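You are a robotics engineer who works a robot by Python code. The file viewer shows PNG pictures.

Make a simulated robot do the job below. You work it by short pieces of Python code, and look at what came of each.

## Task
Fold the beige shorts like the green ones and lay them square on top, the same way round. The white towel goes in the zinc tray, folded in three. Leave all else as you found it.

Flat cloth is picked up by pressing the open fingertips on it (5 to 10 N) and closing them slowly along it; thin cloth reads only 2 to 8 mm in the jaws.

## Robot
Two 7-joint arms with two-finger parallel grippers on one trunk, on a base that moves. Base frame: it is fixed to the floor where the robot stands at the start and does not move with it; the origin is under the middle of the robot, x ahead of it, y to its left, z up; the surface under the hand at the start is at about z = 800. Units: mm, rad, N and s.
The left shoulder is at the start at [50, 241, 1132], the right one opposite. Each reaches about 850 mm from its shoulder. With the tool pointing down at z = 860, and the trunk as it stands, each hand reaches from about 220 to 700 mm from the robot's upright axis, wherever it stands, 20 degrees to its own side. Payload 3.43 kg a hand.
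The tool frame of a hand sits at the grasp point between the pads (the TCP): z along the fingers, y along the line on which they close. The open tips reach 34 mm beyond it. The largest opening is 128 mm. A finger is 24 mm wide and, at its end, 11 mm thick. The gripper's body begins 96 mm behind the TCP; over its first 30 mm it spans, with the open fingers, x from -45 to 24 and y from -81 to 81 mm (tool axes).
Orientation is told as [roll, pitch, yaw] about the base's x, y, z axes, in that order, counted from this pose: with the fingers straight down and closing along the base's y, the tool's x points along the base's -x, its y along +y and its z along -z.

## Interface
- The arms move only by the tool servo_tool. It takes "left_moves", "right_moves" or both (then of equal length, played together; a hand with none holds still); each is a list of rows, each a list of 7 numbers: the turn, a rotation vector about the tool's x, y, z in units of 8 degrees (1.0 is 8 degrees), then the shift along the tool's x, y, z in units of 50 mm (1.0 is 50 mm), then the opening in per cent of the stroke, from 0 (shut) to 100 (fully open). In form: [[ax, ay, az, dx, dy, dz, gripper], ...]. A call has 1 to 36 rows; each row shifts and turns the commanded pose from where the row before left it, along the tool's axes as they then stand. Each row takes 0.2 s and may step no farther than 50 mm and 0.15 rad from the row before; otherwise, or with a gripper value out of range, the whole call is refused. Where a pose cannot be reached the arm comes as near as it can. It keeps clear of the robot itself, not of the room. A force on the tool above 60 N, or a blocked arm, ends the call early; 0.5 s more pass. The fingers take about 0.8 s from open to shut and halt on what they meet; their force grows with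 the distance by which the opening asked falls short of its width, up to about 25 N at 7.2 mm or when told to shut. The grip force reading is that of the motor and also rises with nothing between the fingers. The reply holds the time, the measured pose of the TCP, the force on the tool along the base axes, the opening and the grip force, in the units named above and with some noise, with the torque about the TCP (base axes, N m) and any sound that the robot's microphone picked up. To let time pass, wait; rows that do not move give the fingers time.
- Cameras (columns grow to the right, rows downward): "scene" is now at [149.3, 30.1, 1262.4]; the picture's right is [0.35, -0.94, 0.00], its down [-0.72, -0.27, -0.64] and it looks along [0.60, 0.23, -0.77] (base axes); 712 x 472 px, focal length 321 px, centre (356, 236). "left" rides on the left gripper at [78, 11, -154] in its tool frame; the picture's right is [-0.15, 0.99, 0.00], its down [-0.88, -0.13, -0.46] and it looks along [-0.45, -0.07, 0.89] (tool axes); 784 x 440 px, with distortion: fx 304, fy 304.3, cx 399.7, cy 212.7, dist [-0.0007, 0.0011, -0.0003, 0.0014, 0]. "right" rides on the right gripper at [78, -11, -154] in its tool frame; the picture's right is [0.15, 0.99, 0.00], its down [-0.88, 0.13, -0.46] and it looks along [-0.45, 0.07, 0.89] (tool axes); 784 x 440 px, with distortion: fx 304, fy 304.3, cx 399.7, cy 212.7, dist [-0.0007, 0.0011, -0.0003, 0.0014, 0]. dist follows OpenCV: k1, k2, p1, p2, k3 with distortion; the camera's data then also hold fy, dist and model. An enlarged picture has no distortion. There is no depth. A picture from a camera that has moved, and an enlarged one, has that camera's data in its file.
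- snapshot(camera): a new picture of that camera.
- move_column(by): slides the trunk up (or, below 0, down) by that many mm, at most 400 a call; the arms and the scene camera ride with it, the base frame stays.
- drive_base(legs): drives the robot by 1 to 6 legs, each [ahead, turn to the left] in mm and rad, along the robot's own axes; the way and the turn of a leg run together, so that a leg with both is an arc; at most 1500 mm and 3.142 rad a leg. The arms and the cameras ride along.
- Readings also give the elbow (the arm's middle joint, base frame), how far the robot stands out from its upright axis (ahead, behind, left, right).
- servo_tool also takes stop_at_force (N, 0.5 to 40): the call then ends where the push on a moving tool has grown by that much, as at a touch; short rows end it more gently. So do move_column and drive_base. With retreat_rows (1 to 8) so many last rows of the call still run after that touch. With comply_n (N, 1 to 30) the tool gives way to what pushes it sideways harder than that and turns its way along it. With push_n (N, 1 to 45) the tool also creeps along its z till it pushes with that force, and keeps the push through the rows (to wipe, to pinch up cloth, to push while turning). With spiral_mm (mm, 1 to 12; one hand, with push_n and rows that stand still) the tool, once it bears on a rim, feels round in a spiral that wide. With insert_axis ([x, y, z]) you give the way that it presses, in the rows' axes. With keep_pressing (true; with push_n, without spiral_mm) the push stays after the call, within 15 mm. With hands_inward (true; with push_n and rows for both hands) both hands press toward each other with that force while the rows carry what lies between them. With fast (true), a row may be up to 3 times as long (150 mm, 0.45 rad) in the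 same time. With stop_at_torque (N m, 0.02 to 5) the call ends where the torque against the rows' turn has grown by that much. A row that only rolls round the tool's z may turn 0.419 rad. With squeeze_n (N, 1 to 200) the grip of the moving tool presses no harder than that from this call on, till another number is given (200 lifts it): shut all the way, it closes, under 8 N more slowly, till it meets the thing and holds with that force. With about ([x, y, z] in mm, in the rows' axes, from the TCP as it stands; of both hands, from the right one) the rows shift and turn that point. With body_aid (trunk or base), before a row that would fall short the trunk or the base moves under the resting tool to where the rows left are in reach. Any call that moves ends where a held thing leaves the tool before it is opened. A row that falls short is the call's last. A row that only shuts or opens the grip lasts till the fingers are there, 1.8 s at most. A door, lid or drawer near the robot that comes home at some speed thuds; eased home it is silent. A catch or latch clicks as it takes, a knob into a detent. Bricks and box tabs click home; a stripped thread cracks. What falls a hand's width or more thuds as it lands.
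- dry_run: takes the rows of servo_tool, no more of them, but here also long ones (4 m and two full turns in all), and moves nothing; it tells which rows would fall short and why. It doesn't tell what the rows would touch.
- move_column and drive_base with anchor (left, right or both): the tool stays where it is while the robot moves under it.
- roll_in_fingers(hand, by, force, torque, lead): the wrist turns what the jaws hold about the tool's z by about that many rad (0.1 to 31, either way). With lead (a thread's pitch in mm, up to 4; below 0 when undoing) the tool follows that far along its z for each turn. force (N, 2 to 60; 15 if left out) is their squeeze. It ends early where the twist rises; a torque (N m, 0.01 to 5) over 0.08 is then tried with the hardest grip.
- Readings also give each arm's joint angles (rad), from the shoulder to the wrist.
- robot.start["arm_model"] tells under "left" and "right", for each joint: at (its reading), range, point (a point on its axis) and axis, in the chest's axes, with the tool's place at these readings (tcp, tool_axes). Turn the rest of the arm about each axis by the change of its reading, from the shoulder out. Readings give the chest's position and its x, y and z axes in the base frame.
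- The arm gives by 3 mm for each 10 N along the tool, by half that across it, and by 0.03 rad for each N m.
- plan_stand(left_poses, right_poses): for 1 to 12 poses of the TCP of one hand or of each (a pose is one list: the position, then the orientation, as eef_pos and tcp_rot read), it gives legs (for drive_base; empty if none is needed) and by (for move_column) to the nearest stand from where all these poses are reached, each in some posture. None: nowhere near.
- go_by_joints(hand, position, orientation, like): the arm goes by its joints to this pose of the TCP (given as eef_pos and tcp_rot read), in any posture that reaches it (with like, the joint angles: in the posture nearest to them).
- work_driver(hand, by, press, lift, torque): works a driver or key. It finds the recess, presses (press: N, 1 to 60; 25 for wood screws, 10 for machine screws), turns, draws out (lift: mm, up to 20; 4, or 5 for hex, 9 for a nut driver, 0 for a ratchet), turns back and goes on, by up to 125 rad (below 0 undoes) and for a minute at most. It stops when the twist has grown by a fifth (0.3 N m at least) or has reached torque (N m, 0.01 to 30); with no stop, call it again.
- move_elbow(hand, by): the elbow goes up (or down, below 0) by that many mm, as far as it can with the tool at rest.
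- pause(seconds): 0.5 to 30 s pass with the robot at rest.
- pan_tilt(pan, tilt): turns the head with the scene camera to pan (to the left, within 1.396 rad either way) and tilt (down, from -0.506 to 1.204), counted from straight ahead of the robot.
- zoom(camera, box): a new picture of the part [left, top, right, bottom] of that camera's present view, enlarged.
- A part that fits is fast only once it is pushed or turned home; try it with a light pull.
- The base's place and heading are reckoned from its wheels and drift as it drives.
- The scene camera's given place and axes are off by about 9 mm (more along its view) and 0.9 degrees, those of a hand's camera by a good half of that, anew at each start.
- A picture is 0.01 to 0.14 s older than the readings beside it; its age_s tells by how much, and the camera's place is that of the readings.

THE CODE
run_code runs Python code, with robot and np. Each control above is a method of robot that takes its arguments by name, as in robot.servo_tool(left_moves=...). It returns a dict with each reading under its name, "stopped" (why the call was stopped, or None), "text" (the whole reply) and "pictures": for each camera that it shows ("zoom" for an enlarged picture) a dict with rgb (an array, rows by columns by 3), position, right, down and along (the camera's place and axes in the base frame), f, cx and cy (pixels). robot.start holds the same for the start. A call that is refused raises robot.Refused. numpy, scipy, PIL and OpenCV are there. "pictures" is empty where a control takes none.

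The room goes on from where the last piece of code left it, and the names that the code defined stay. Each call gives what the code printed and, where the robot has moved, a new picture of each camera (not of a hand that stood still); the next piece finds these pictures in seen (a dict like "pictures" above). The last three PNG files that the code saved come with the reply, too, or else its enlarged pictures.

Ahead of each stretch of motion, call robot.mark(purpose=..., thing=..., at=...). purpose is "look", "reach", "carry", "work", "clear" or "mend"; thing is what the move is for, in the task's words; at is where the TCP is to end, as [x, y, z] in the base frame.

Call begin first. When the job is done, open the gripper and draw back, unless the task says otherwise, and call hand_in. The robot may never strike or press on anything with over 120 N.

Request:
begin()

```text
The code runs in /workdir/runs/start0.
clock: 0.0
left_eef_pos: [459.7, 400.1, 987.1]
left_tcp_rot: [0.0, 0.0, 0.0]
left_contact_force: [0.0, 0.0, 0.0]
left_wrist_torque: [0.0, 0.0, 0.0]
left_finger_gap: 128.0
left_gripper_force: 0.1
left_joint angles: [-0.607, 2.224, 0.482, 1.625, 2.094, -1.337, 0.34]
left_elbow: [176.0, 482.0, 1283.0]
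right_eef_pos: [437.1, -55.1, 1059.8]
right_tcp_rot: [0.0, 0.0, 0.0]
right_contact_force: [0.0, 0.0, 0.0]
right_wrist_torque: [0.0, 0.0, 0.0]
right_finger_gap: 128.0
right_gripper_force: 0.1
right_joint angles: [2.255, 0.302, -1.948, 1.571, -0.918, 1.459, -2.037]
right_elbow: [288.0, -315.0, 1317.0]
trunk travel left (down, up): [-303.0, 98.0]
robot x, y, heading: [-3.7, 0.3, 0.001]
stands out: [500.0, 280.0, 550.0, 380.0]
chest position: [-0.0, 0.0, 1131.9]
chest axes: [[1.0, 0.0, 0.0], [0.0, 1.0, 0.0], [0.0, 0.0, 1.0]]
head pan, tilt: [0.363, 0.88]
at 0 s; pictures: scene, right, left
```

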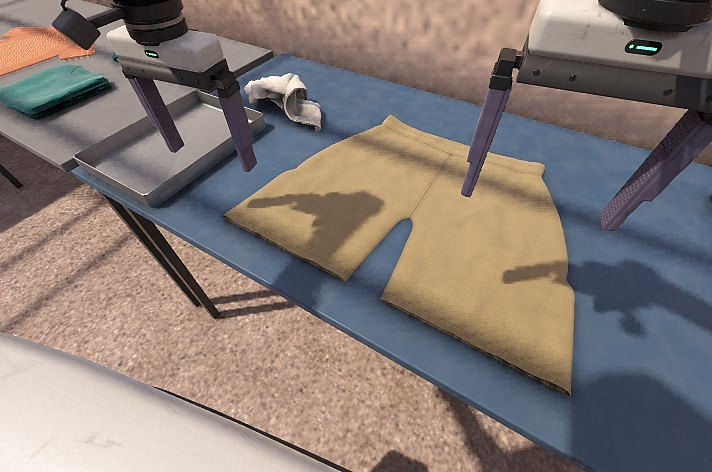

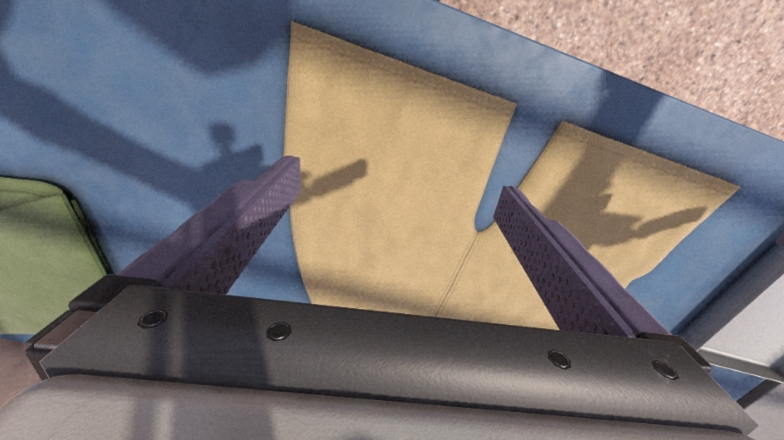

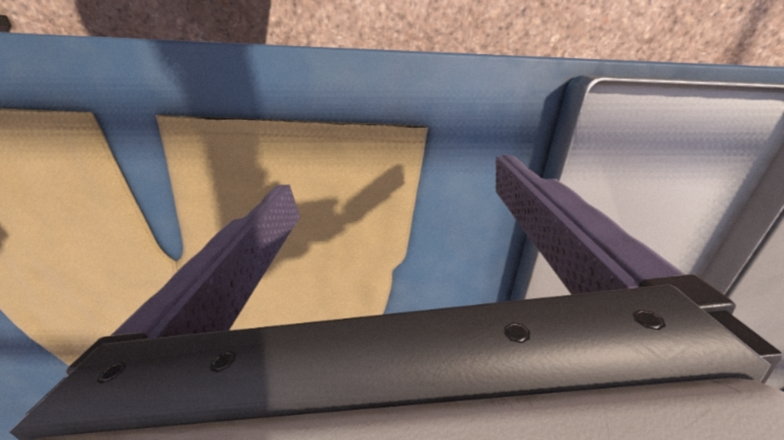

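```python
import json
for k,v in robot.start.items():
    if k not in('pictures','text'): print(k, v)
for k,v in robot.start['pictures'].items():
    print(k,{a:(b if a!='rgb' else b.shape) for a,b in v.items()})
r=robot.zoom(camera='scene',box=[200,40,380,160])
r=robot.zoom(camera='scene',box=[0,0,300,220])
r=robot.zoom(camera='right',box=[0,140,200,360])
```

```text
stopped None
clock 0.0
left_eef_pos [459.7, 400.1, 987.1]
left_tcp_rot [0.0, 0.0, 0.0]
left_contact_force [0.0, 0.0, 0.0]
left_wrist_torque [0.0, 0.0, 0.0]
left_finger_gap 128.0
left_gripper_force 0.1
left_joint angles [-0.607, 2.224, 0.482, 1.625, 2.094, -1.337, 0.34]
left_elbow [176.0, 482.0, 1283.0]
right_eef_pos [437.1, -55.1, 1059.8]
right_tcp_rot [0.0, 0.0, 0.0]
right_contact_force [0.0, 0.0, 0.0]
right_wrist_torque [0.0, 0.0, 0.0]
right_finger_gap 128.0
right_gripper_force 0.1
right_joint angles [2.255, 0.302, -1.948, 1.571, -0.918, 1.459, -2.037]
right_elbow [288.0, -315.0, 1317.0]
trunk travel left (down, up) [-303.0, 98.0]
robot x, y, heading [-3.7, 0.3, 0.001]
stands out [500.0, 280.0, 550.0, 380.0]
chest position [-0.0, 0.0, 1131.9]
chest axes [[1.0, 0.0, 0.0], [0.0, 1.0, 0.0], [0.0, 0.0, 1.0]]
head pan, tilt [0.363, 0.88]
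arm_model {'left': {'at': [-0.60772, 2.22407, 0.48189, 1.62473, 2.09457, -1.33762, 0.34051], 'range': [[-1.15192, 2.96706], [-0.40143, 2.56563], [-2.56563, 2.56563], [0.03491, 2.51327], [-2.86234, 2.86234], [-2.00713, 2.00713], [-3.00197, 3.00197]], 'point': [[50.0, 176.8, 0.0], [50.0, 241.2, 0.0], [82.3, 315.0, 46.4], [176.3, 481.7, 150.6], [272.4, 466.1, 138.2], [459.5, 400.0, 91.2], [459.6, 400.0, 36.2]], 'axis': [[0.0, -1.0, 0.0], [0.8209, 0.0, -0.571], [-0.3471, -0.7941, -0.4989], [-0.0213, 0.5385, -0.8423], [-0.9175, 0.3241, 0.2304], [-0.3332, -0.9428, -0.0006], [-0.0009, -0.0003, 1.0]], 'slides': [False, False, False, False, False, False, False], 'tcp': [459.7, 400.1, -144.8], 'tool_axes': [[-1.0, -0.0008, -0.0009], [-0.0008, 1.0, 0.0003], [0.0009, 0.0003, -1.0]]}, 'right': {'at': [2.25549, 0.30159, -1.94779, 1.5708, -0.91787, 1.45997, -2.03662], 'range': [[-1.15192, 2.96706], [-0.40143, 2.56563], [-2.56563, 2.56563], [0.03491, 2.51327], [-2.86234, 2.86234], [-2.00713, 2.00713], [-3.00197, 3.00197]], 'point': [[50.0, -176.7, 0.0], [50.0, -241.1, 0.0], [118.8, -268.8, 56.2], [288.2, -315.5, 185.0], [345.9, -236.2, 186.5], [437.0, -55.0, 163.9], [437.0, -55.0, 108.9]], 'axis': [[0.0, -1.0, 0.0], [0.6325, 0.0, -0.7746], [0.7396, -0.297, 0.6039], [-0.5034, 0.3515, 0.7893], [0.4467, 0.8878, -0.1106], [-0.8933, 0.4494, -0.0002], [0.0002, 0.0, -1.0]], 'slides': [False, False, False, False, False, False, False], 'tcp': [437.1, -55.0, -72.1], 'tool_axes': [[-1.0, 0.0004, -0.0002], [0.0004, 1.0, 0.0], [0.0002, 0.0, -1.0]]}}
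scene {'position': array([ 149.3,   30.1, 1262.4]), 'right': array([ 0.3547, -0.935 ,  0.    ]), 'down': array([-0.7199, -0.2731, -0.638 ]), 'along': array([ 0.5966,  0.2263, -0.77  ]), 'f': 321.2, 'cx': 356.0, 'cy': 236.0, 'age_s': 0.094, 'rgb': (472, 712, 3)}
right {'position': array([ 359.8,  -66.7, 1212.6]), 'right': array([-1.461e-01,  9.893e-01,  6.000e-04]), 'down': array([0.8805, 0.1297, 0.4559]), 'along': array([ 0.4509,  0.0672, -0.89  ]), 'f': 304.0, 'cx': 399.7, 'cy': 212.7, 'fy': 304.3, 'dist': array([-0.0007,  0.0011, -0.0003,  0.0014,  0.    ]), 'model': 'radial', 'age_s': 0.095, 'rgb': (440, 784, 3)}
left {'position': array([ 381.3,  411.6, 1141.3]), 'right': array([0.1456, 0.9893, 0.001 ]), 'down': array([ 0.8802, -0.1301,  0.4562]), 'along': array([ 0.4515, -0.0656, -0.8899]), 'f': 304.0, 'cx': 399.7, 'cy': 212.7, 'fy': 304.3, 'dist': array([-0.0007,  0.0011, -0.0003,  0.0014,  0.    ]), 'model': 'radial', 'age_s': 0.091, 'rgb': (440, 784, 3)}
at 0 s; pictures: 002_zoom.png, 003_zoom.png, 004_zoom.png
```

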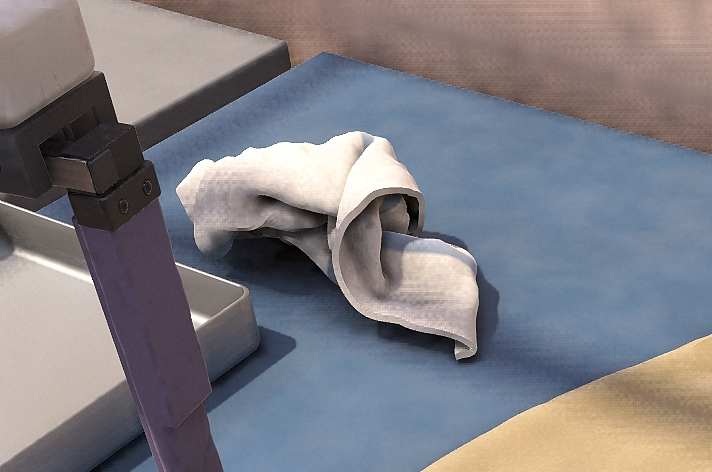

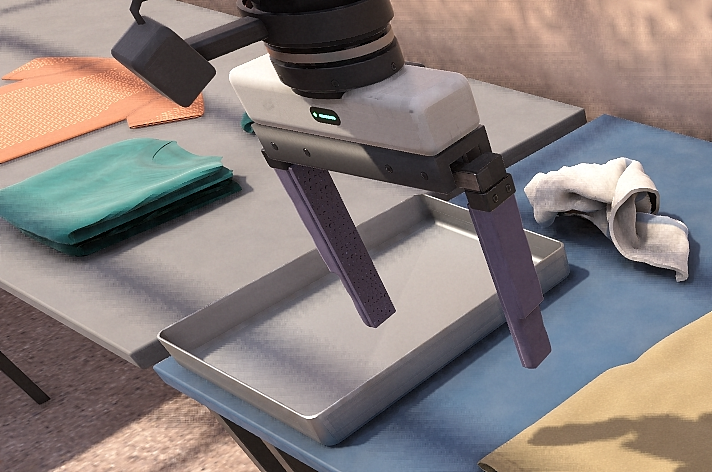

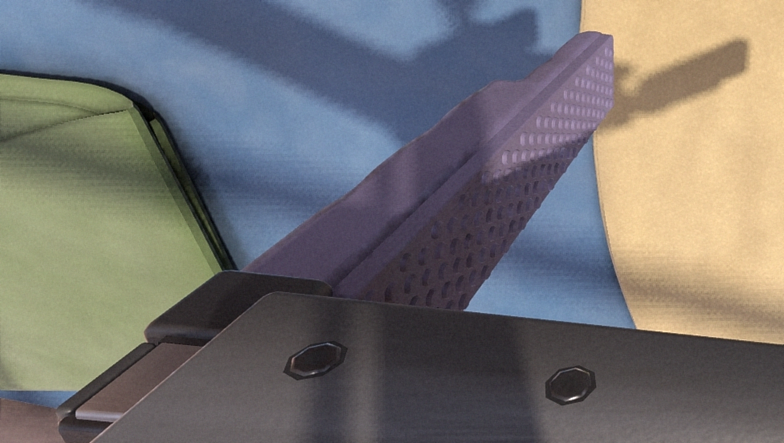

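```python
from PIL import Image
P0=robot.start['pictures']
robot.mark(purpose='look',thing='green shorts',at=[437,-55,1060])
r=robot.pan_tilt(pan=-0.6,tilt=0.85)
print(r['text'])
```

```text
clock: 1.6
left_eef_pos: [459.7, 400.1, 987.1]
left_tcp_rot: [0.0, -0.002, 0.0]
left_contact_force: [-0.2, 0.1, 0.1]
left_wrist_torque: [-0.03, -0.05, 0.0]
left_finger_gap: 128.0
left_gripper_force: 0.1
left_joint angles: [-0.607, 2.224, 0.482, 1.625, 2.094, -1.337, 0.34]
left_elbow: [176.0, 482.0, 1282.0]
right_eef_pos: [437.1, -55.0, 1059.8]
right_tcp_rot: [0.0, 0.0, 0.0]
right_contact_force: [0.0, 0.0, 0.0]
right_wrist_torque: [0.0, -0.01, 0.02]
right_finger_gap: 128.0
right_gripper_force: 0.0
right_joint angles: [2.255, 0.302, -1.948, 1.571, -0.918, 1.459, -2.037]
right_elbow: [288.0, -315.0, 1317.0]
trunk travel left (down, up): [-303.0, 98.0]
robot x, y, heading: [-3.7, 0.3, 0.001]
stands out: [500.0, 280.0, 550.0, 380.0]
chest position: [-0.0, 0.0, 1131.9]
chest axes: [[1.0, 0.0, 0.0], [0.0, 1.0, 0.0], [0.0, 0.0, 1.0]]
head pan, tilt: [-0.599, 0.848]
at 2 s; pictures: scene
```

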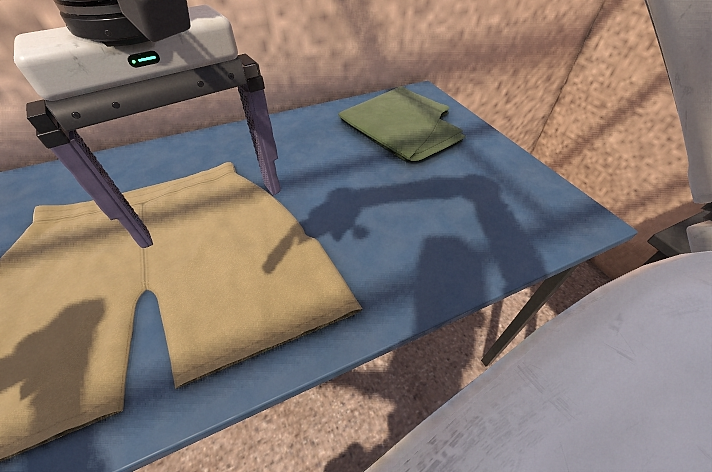

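```python
S1=seen['scene']
print({a:b for a,b in S1.items() if a!='rgb'})
r=robot.zoom(camera='scene',box=[330,70,480,170]); Z1=r['pictures']['zoom']
print({a:b for a,b in Z1.items() if a!='rgb'})
r=robot.zoom(camera='scene',box=[395,95,475,165])
r=robot.zoom(camera='scene',box=[335,80,435,165])
```

```text
{'position': array([ 141.6,  -48.9, 1265. ]), 'right': array([-0.5639, -0.8259,  0.    ]), 'down': array([-0.6196,  0.423 , -0.6612]), 'along': array([ 0.5461, -0.3728, -0.7502]), 'f': 321.2, 'cx': 356.0, 'cy': 236.0, 'age_s': 0.103}
{'position': array([ 141.6,  -48.9, 1265. ]), 'right': array([-0.5639, -0.8259,  0.    ]), 'down': array([-0.6196,  0.423 , -0.6612]), 'along': array([ 0.5461, -0.3728, -0.7502]), 'f': 1515.9, 'cx': 124.7, 'cy': 783.5, 'age_s': 0.103}
at 2 s; pictures: 007_zoom.png, 008_zoom.png, 009_zoom.png
```

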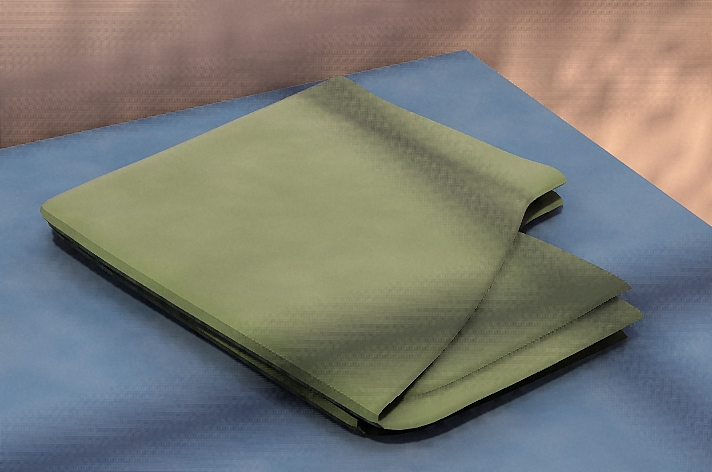

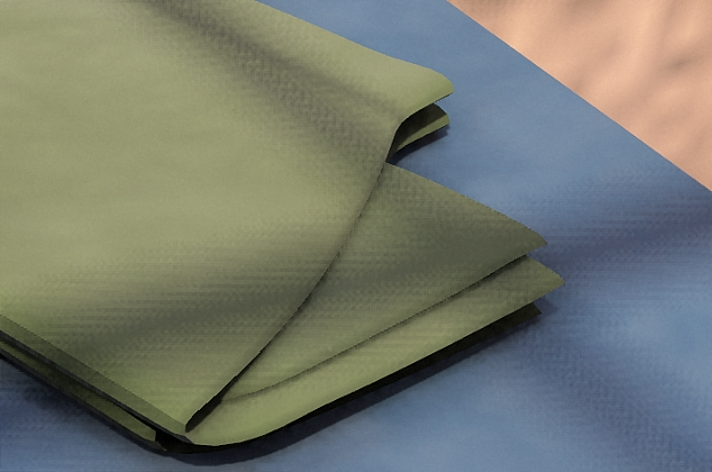

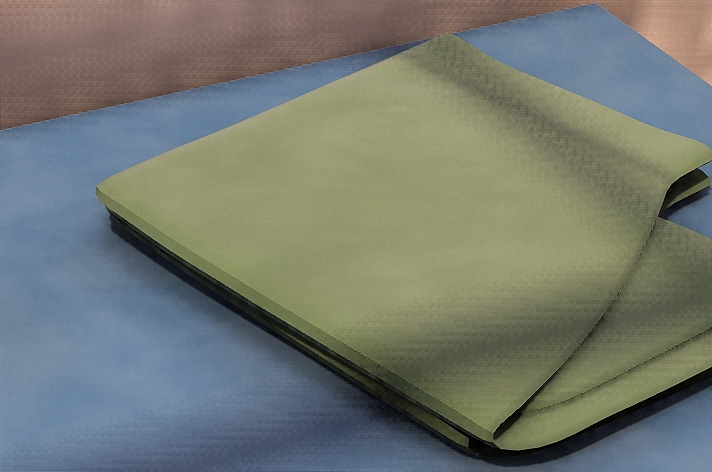

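```python
import cv2
from PIL import Image, ImageDraw
def proj(c,P):
    P=np.asarray(P,float); d=P-c['position']
    z=d@c['along']; x=d@c['right']/z; y=d@c['down']/z
    if 'dist' in c:
        k1,k2,p1,p2,k3=c['dist']; r2=x*x+y*y; s=1+k1*r2+k2*r2*r2
        x,y=x*s+2*p1*x*y+p2*(r2+2*x*x), y*s+p1*(r2+2*y*y)+2*p2*x*y
    return np.stack([c['cx']+c['f']*x,c['cy']+c.get('fy',c['f'])*y],-1),z
def ray(c,u,v):
    x=(u-c['cx'])/c['f']; y=(v-c['cy'])/c.get('fy',c['f'])
    if 'dist' in c:
        K=np.array([[c['f'],0,c['cx']],[0,c['fy'],c['cy']],[0,0,1]])
        x,y=cv2.undistortPoints(np.array([[[u,v]]],float),K,np.array(c['dist']))[0,0]
    return c['along']+x*c['right']+y*c['down']
def hit(c,u,v,z=800):
    d=ray(c,u,v); return c['position']+d*(z-c['position'][2])/d[2]
def tri(obs):
    A=np.zeros((3,3));b=np.zeros(3)
    for c,u,v in obs:
        d=ray(c,u,v);d=d/np.linalg.norm(d);M=np.eye(3)-np.outer(d,d);A+=M;b+=M@c['position']
    p=np.linalg.solve(A,b)
    return p,[float(np.linalg.norm(np.cross(p-c['position'],ray(c,u,v)/np.linalg.norm(ray(c,u,v))))) for c,u,v in obs]
def top(c,x0,x1,y0,y1,z=800,s=1.5,name=None,grid=50,pts=None):
    # image up = +x, left = +y
    H=int((x1-x0)*s);W=int((y1-y0)*s)
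    X=x1-(np.arange(H)+.5)/s;Y=y1-(np.arange(W)+.5)/s
    P=np.stack([np.repeat(X[:,None],W,1),np.repeat(Y[None],H,0),np.full((H,W),z)],-1)
    uv,zz=proj(c,P); uv[zz<=0]=-1
    im=cv2.remap(c['rgb'],uv[...,0].astype('f4'),uv[...,1].astype('f4'),cv2.INTER_CUBIC)
    I=Image.fromarray(im)
    if grid:
        O=Image.new('RGBA',I.size,(0,0,0,0));D=ImageDraw.Draw(O)
        for x in range(int(np.ceil(x0/grid))*grid,int(x1)+1,grid):
            D.line([(0,(x1-x)*s),(W,(x1-x)*s)],fill=(255,255,255,70));D.text((2,(x1-x)*s),str(x),fill=(255,255,0,255))
        for y in range(int(np.ceil(y0/grid))*grid,int(y1)+1,grid):
            D.line([((y1-y)*s,0),((y1-y)*s,H)],fill=(255,255,255,70));D.text(((y1-y)*s+2,2),str(y),fill=(255,255,0,255))
        if pts is not None:
            for p in pts:
                u,v=(y1-p[1])*s,(x1-p[0])*s; D.ellipse([u-3,v-3,u+3,v+3],outline=(255,0,0,255))
        I=Image.alpha_composite(I.convert('RGBA'),O).convert('RGB')
    if name: I.save(name)
    return I
top(P0['scene'],250,950,-300,900,name='a.png',s=1.0)
top(S1,250,950,-800,400,name='b.png',s=1.0)
top(Z1,500,900,-700,-250,z=815,name='c.png',s=2)
```

```text
at 2 s; pictures: a.png, b.png, c.png
```

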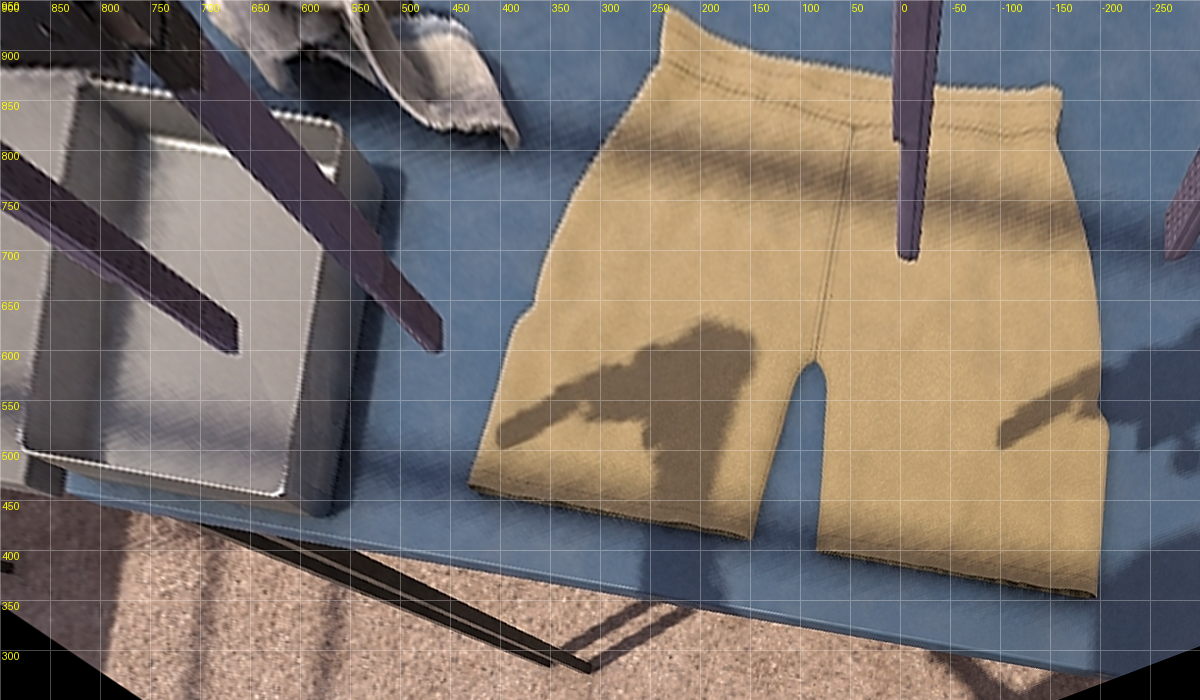

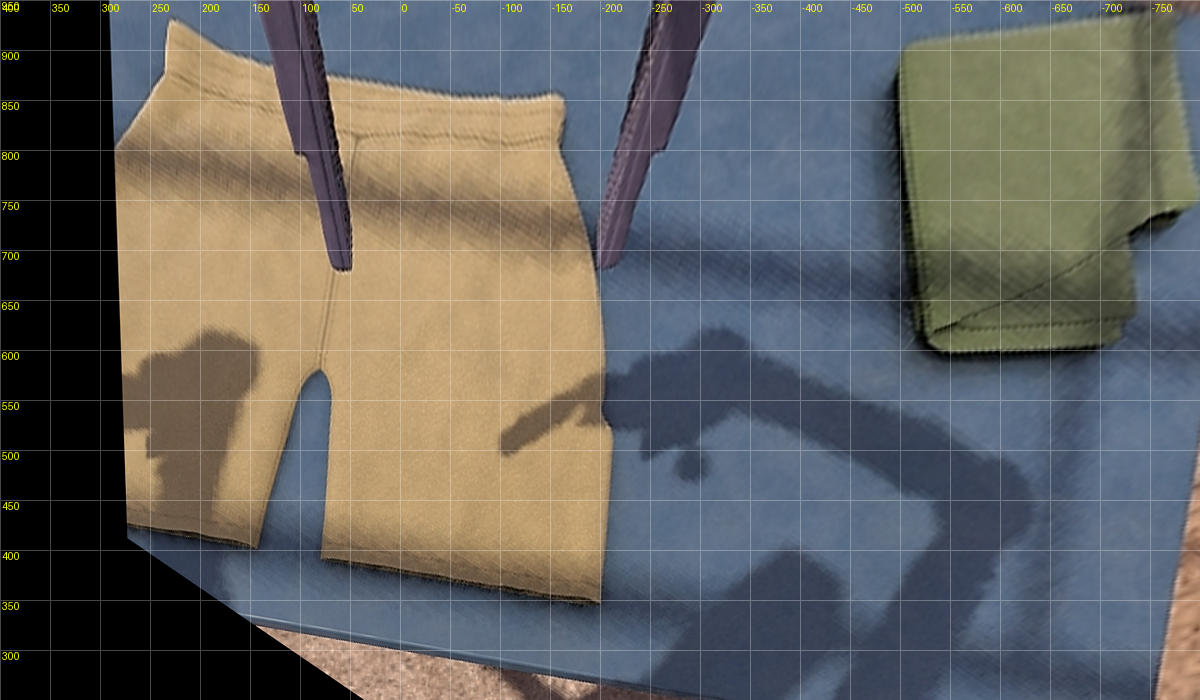

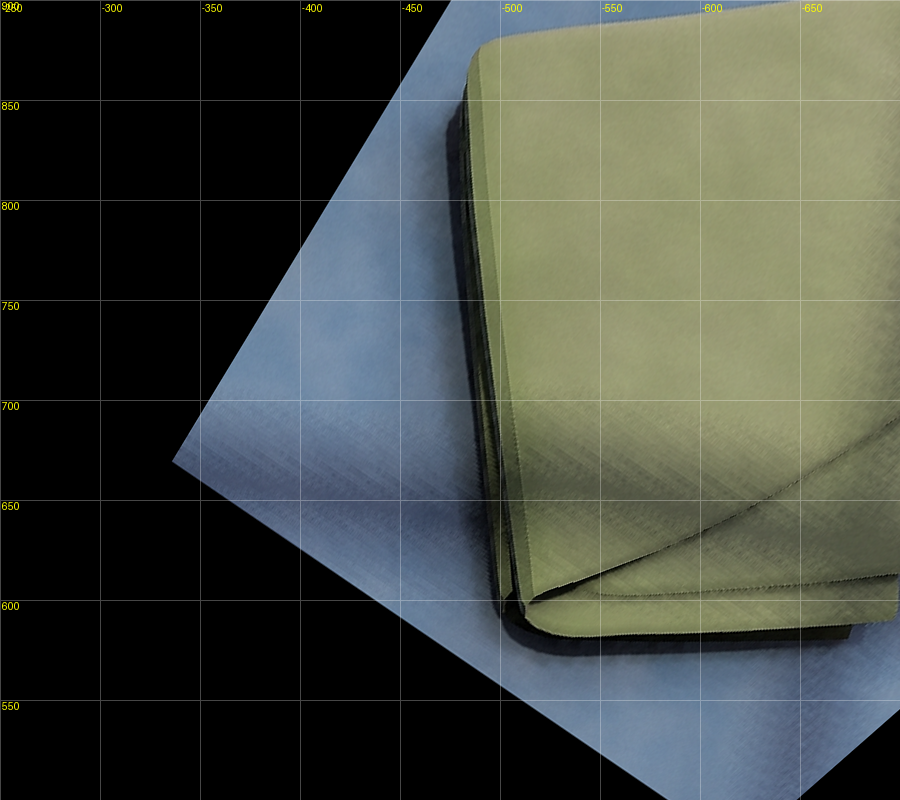

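```python
top(Z1,550,950,-830,-430,z=815,name='c.png',s=2)
S0=P0['scene'];R0=P0['right'];L0=P0['left']
print(tri([(S0,570.5,394),(R0,292,22),(S1,361,310)]))
print(tri([(S0,380,298),(R0,517,103),(S1,176,388),(L0,93,112)]))
print(tri([(S0,346,281),(R0,562,121),(S1,122,412),(L0,157,115)]))
print(tri([(S0,223,216),(R0,740,186),(L0,428,127)]))
print(tri([(S0,410,218),(R0,481,231),(S1,149,290),(L0,177,263)]))
top(R0,250,950,-800,400,name='a.png',s=1.0)
top(L0,250,950,-300,900,name='b.png',s=1.0)
```

```text
(array([ 343.49995131, -191.65060577,  812.70206231]), [4.555201451990247, 0.7630274050733217, 4.3437733437553385])
(array([388.77451829,  82.16520801, 809.28945314]), [5.403744822726777, 4.480161694224916, 6.773934530684276, 4.11797450184941])
(array([400.76169238, 146.39682422, 807.06147121]), [4.99014629480259, 5.587221662184345, 6.290170262098392, 3.1993890717891533])
(array([453.35087869, 428.64994464, 810.24124256]), [7.581128329908428, 4.438169522781733, 3.700723545898562])
(array([576.02706043,  82.36704442, 810.17766094]), [1.7129905699373995, 8.658598939584882, 10.546260921495573, 3.9025281993721106])
at 2 s; pictures: c.png, a.png, b.png
```

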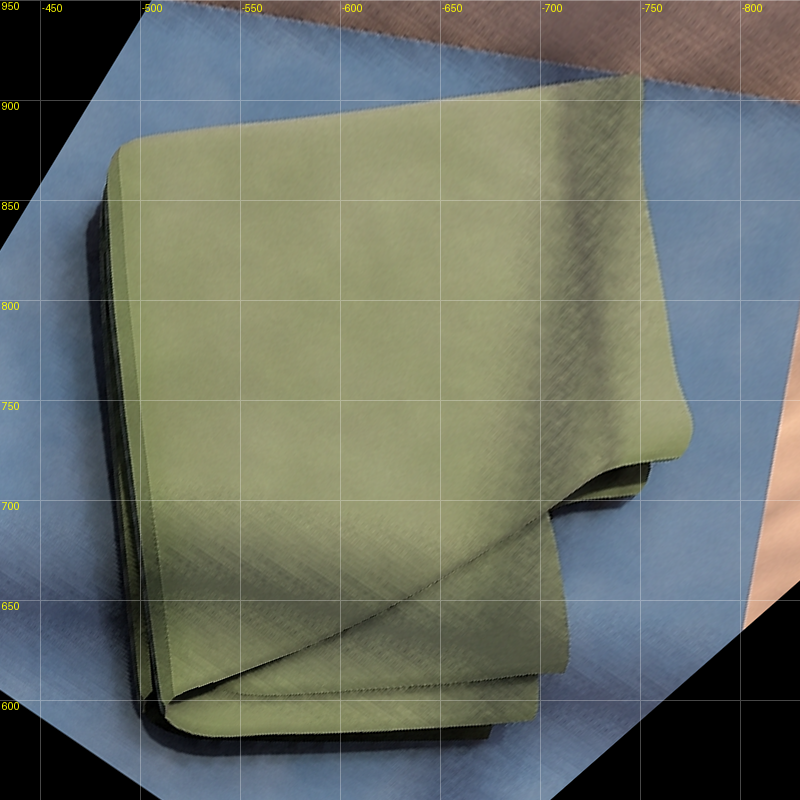

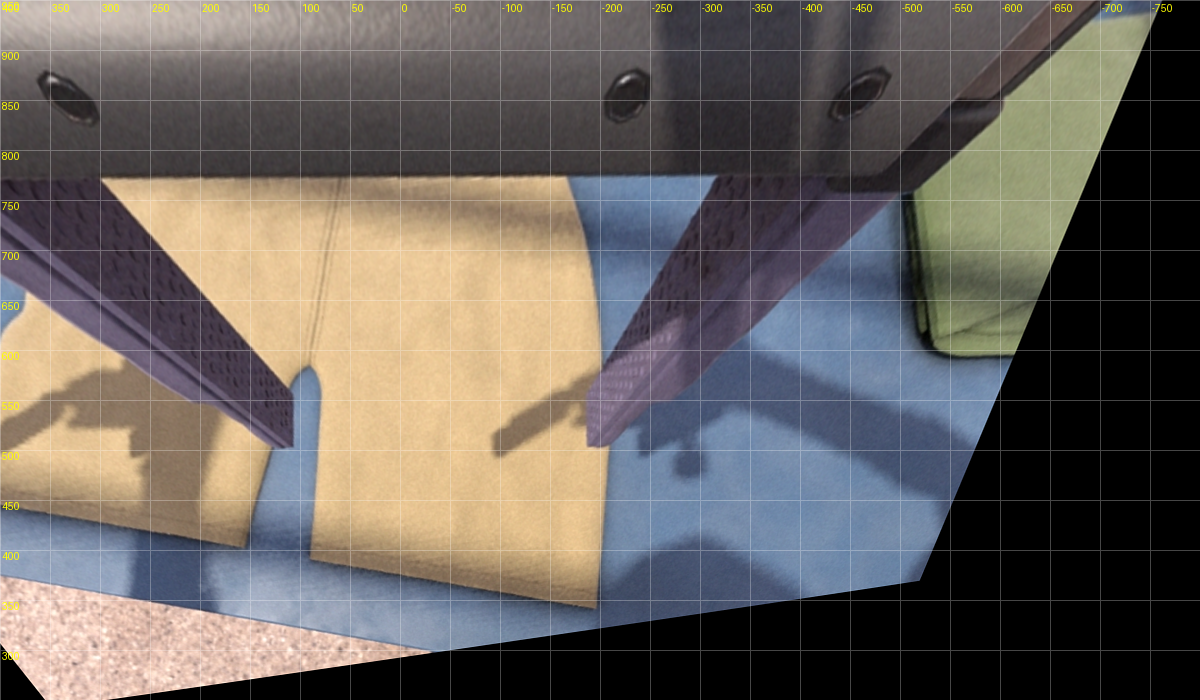

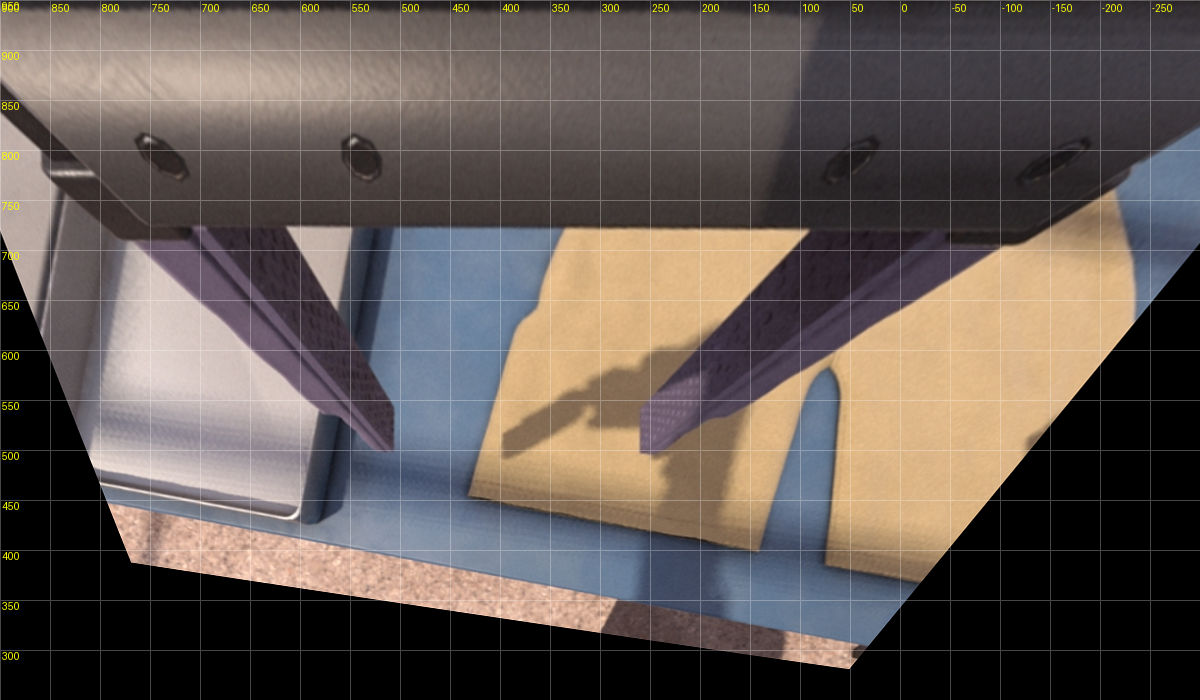

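```python
r=robot.zoom(camera='scene',box=[335,100,420,165])
r=robot.zoom(camera='scene',box=[300,270,400,340])
r=robot.zoom(camera='right',box=[0,165,130,290])
```

```text
at 2 s; pictures: 010_zoom.png, 011_zoom.png, 012_zoom.png
```

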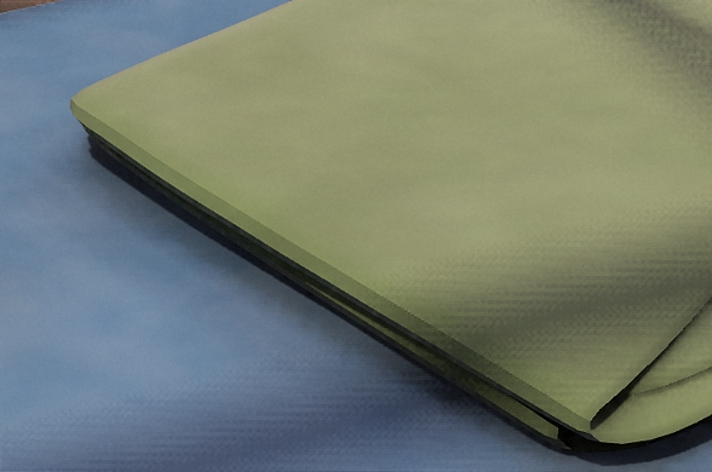

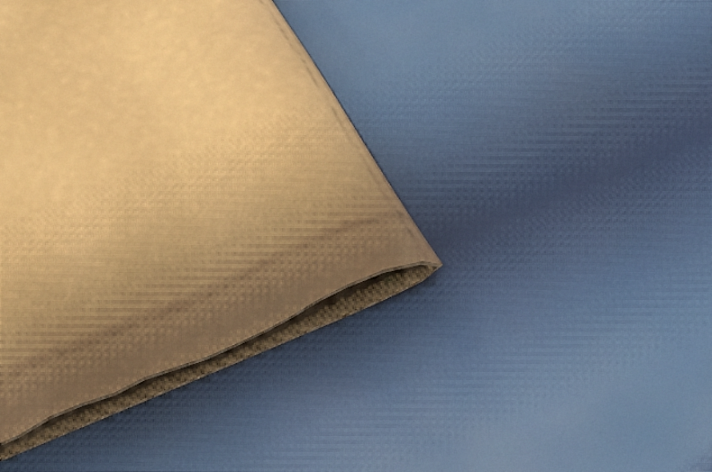

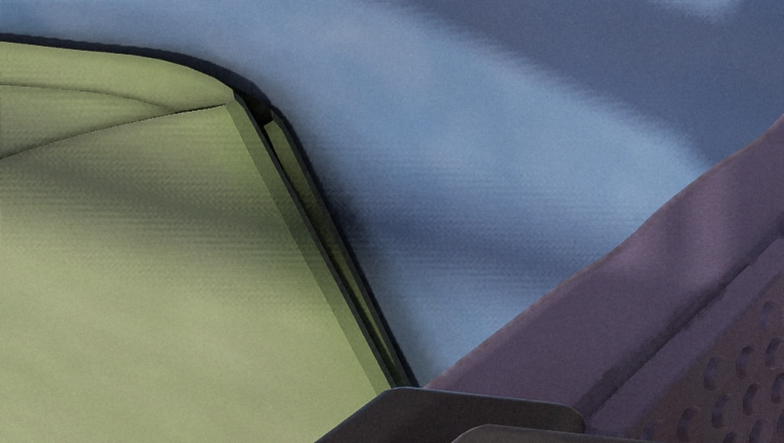

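```python
def enh(p,name,g=0.5,k=2,crop=None):
    a=p['rgb'].astype(float)/255
    if crop: a=a[crop[1]:crop[3],crop[0]:crop[2]]
    a=(a**g*255).clip(0,255).astype('u1')
    Image.fromarray(a).resize((int(a.shape[1]*k),int(a.shape[0]*k)),Image.LANCZOS).save(name)
z=robot.zoom(camera='scene',box=[385,135,440,170])['pictures']['zoom']; enh(z,'a.png',k=1.7)
z=robot.zoom(camera='scene',box=[420,95,475,150])['pictures']['zoom']; enh(z,'b.png',k=1.7)
z=robot.zoom(camera='scene',box=[335,100,390,145])['pictures']['zoom']; enh(z,'c.png',k=1.7)
```

```text
at 2 s; pictures: a.png, b.png, c.png
```

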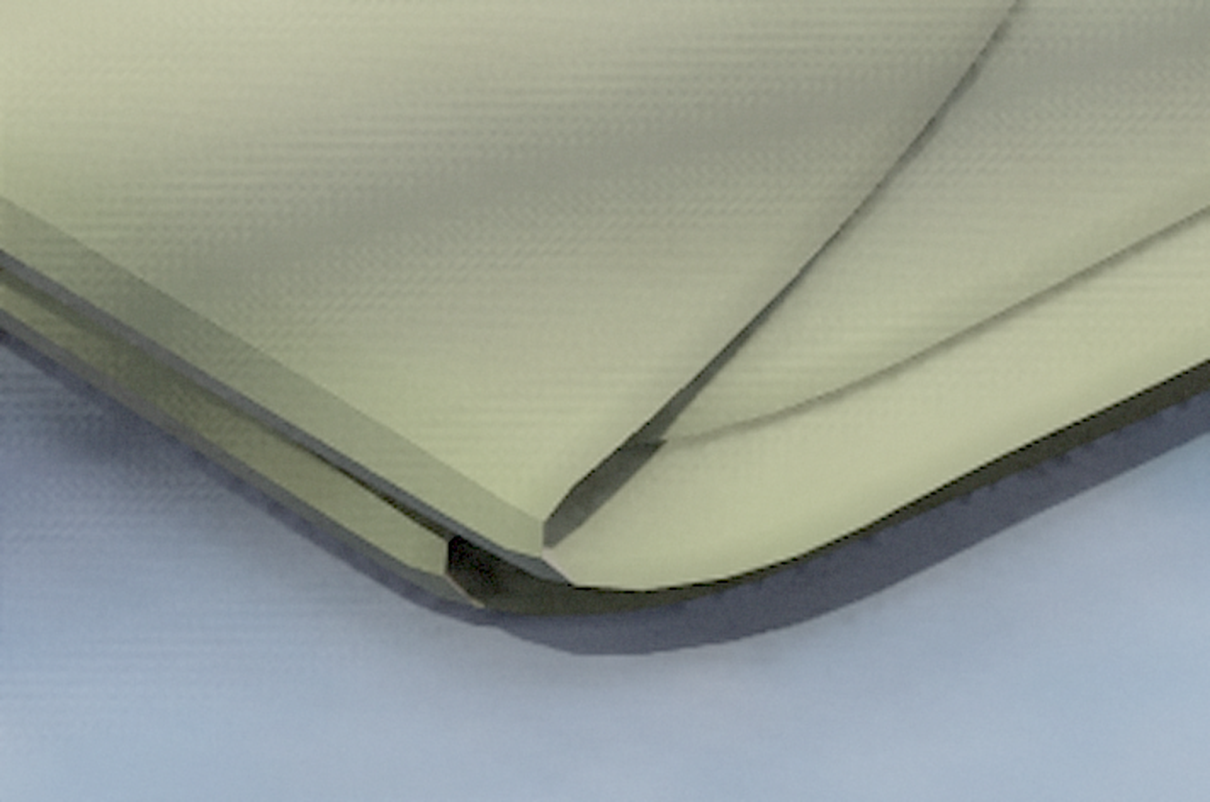

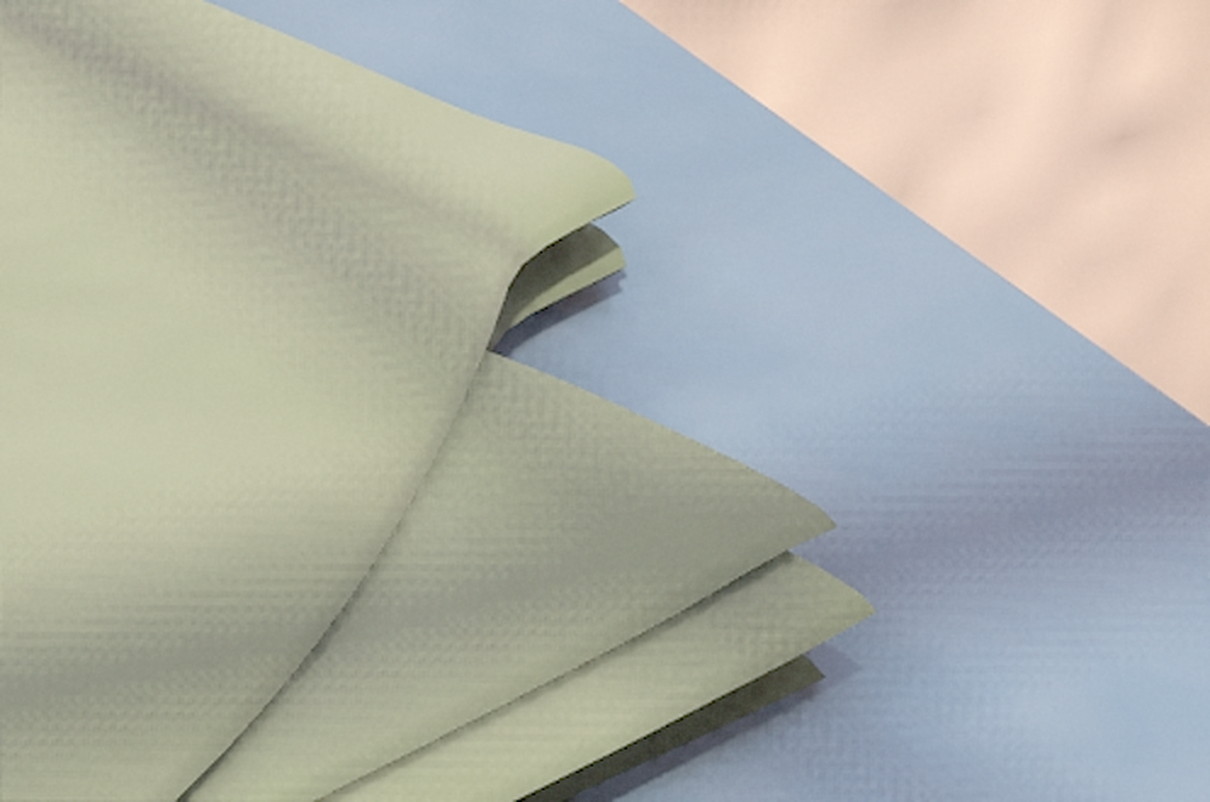

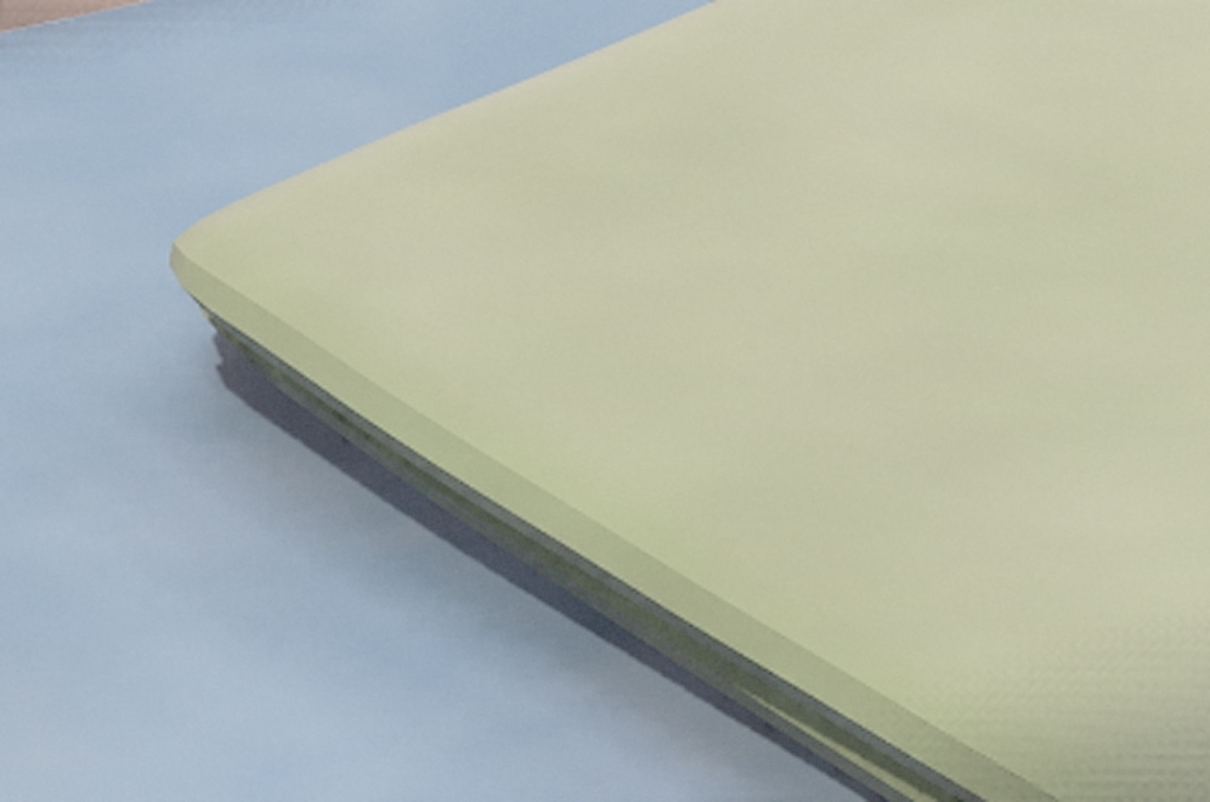

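```python
z=robot.zoom(camera='scene',box=[440,150,712,380])['pictures']['zoom']
for n,c,u,v in [('near right',S1,637,233),('far right',S1,428,81),('near mid',S1,120,470),('far mid',S1,0,172),('near left',S0,72,171),('far left',S0,282,53),('near',S0,548,470),('far',S0,711,168)]:
    print(n,hit(c,u,v,803).round())
print('leg feet',hit(S1,486,365,0).round(),hit(S0,217,318,0).round(), hit(S1,600,268,0).round())
```

```text
near right [ 178. -731.  803.]
far right [ 912. -866.  803.]
near mid [333. 154. 803.]
far mid [1109.  293.  803.]
near left [457. 825. 803.]
far left [1195.  705.  803.]
near [ 255. -168.  803.]
far [ 975. -512.  803.]
leg feet [ 228. -718.    0.] [500. 790.   0.] [  228. -1534.     0.]
at 2 s; pictures: 016_zoom.png
```

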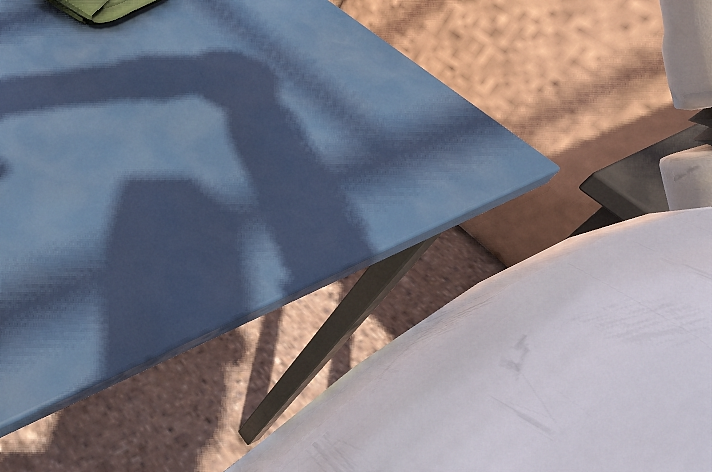

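```python
from scipy.spatial.transform import Rotation as Rot, Slerp
from scipy.optimize import least_squares
from scipy.interpolate import PchipInterpolator
RT0=np.diag([-1.,1,-1])
def rpy2R(r): return Rot.from_euler('xyz',r).as_matrix()@RT0
def R2rpy(R): return Rot.from_matrix(R@RT0).as_euler('xyz')
def Rz(a): return Rot.from_euler('z',a).as_matrix()
TH=np.radians(-10.2); RTB=Rz(TH)
def T2B(p): return RTB@np.array(p,float)
def B2T(p): return RTB.T@np.array(p,float)
def camT(c):
    d=dict(c)
    for k in('position','right','down','along'): d[k]=RTB.T@np.array(c[k])
    return d
def ori(yaw=0,pitch=0,roll=0):
    # table axes, degrees. pitch>0: fingers point ahead (about closing axis); roll>0: fingers point to the left
    return Rz(np.radians(yaw))@Rot.from_euler('x',np.radians(roll)).as_matrix()@Rot.from_euler('y',np.radians(-pitch)).as_matrix()@RT0
print(ori(0,30,0)[:,2],ori(0,0,30)[:,2])
AM=robot.start['arm_model']
def fk(h,q):
    m=AM[h];R=np.eye(3);t=np.zeros(3);pts=[]
    for i in range(7):
        a=np.array(m['axis'][i]);a=a/np.linalg.norm(a);p=np.array(m['point'][i])
        pts.append(R@p+t)
        Ri=Rot.from_rotvec(a*(q[i]-m['at'][i])).as_matrix()
        t=t+R@(p-Ri@p);R=R@Ri
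    return R@np.array(m['tcp'])+t,R@np.array(m['tool_axes']).T,np.array(pts)
print(hit(Z1 if 0 else z,470,232,0),hit(z,505,262,0))
top(camT(S0),280,1080,-250,950,z=808,name='a.png',s=1.2)
top(camT(S1),280,1080,-750,450,z=808,name='b.png',s=1.2)
```

```text
[ 0.5        0.        -0.8660254] [ 0.         0.5       -0.8660254]
[  260.74041719 -1539.24145502     0.        ] [  168.46321554 -1522.81910592     0.        ]
at 2 s; pictures: a.png, b.png
```

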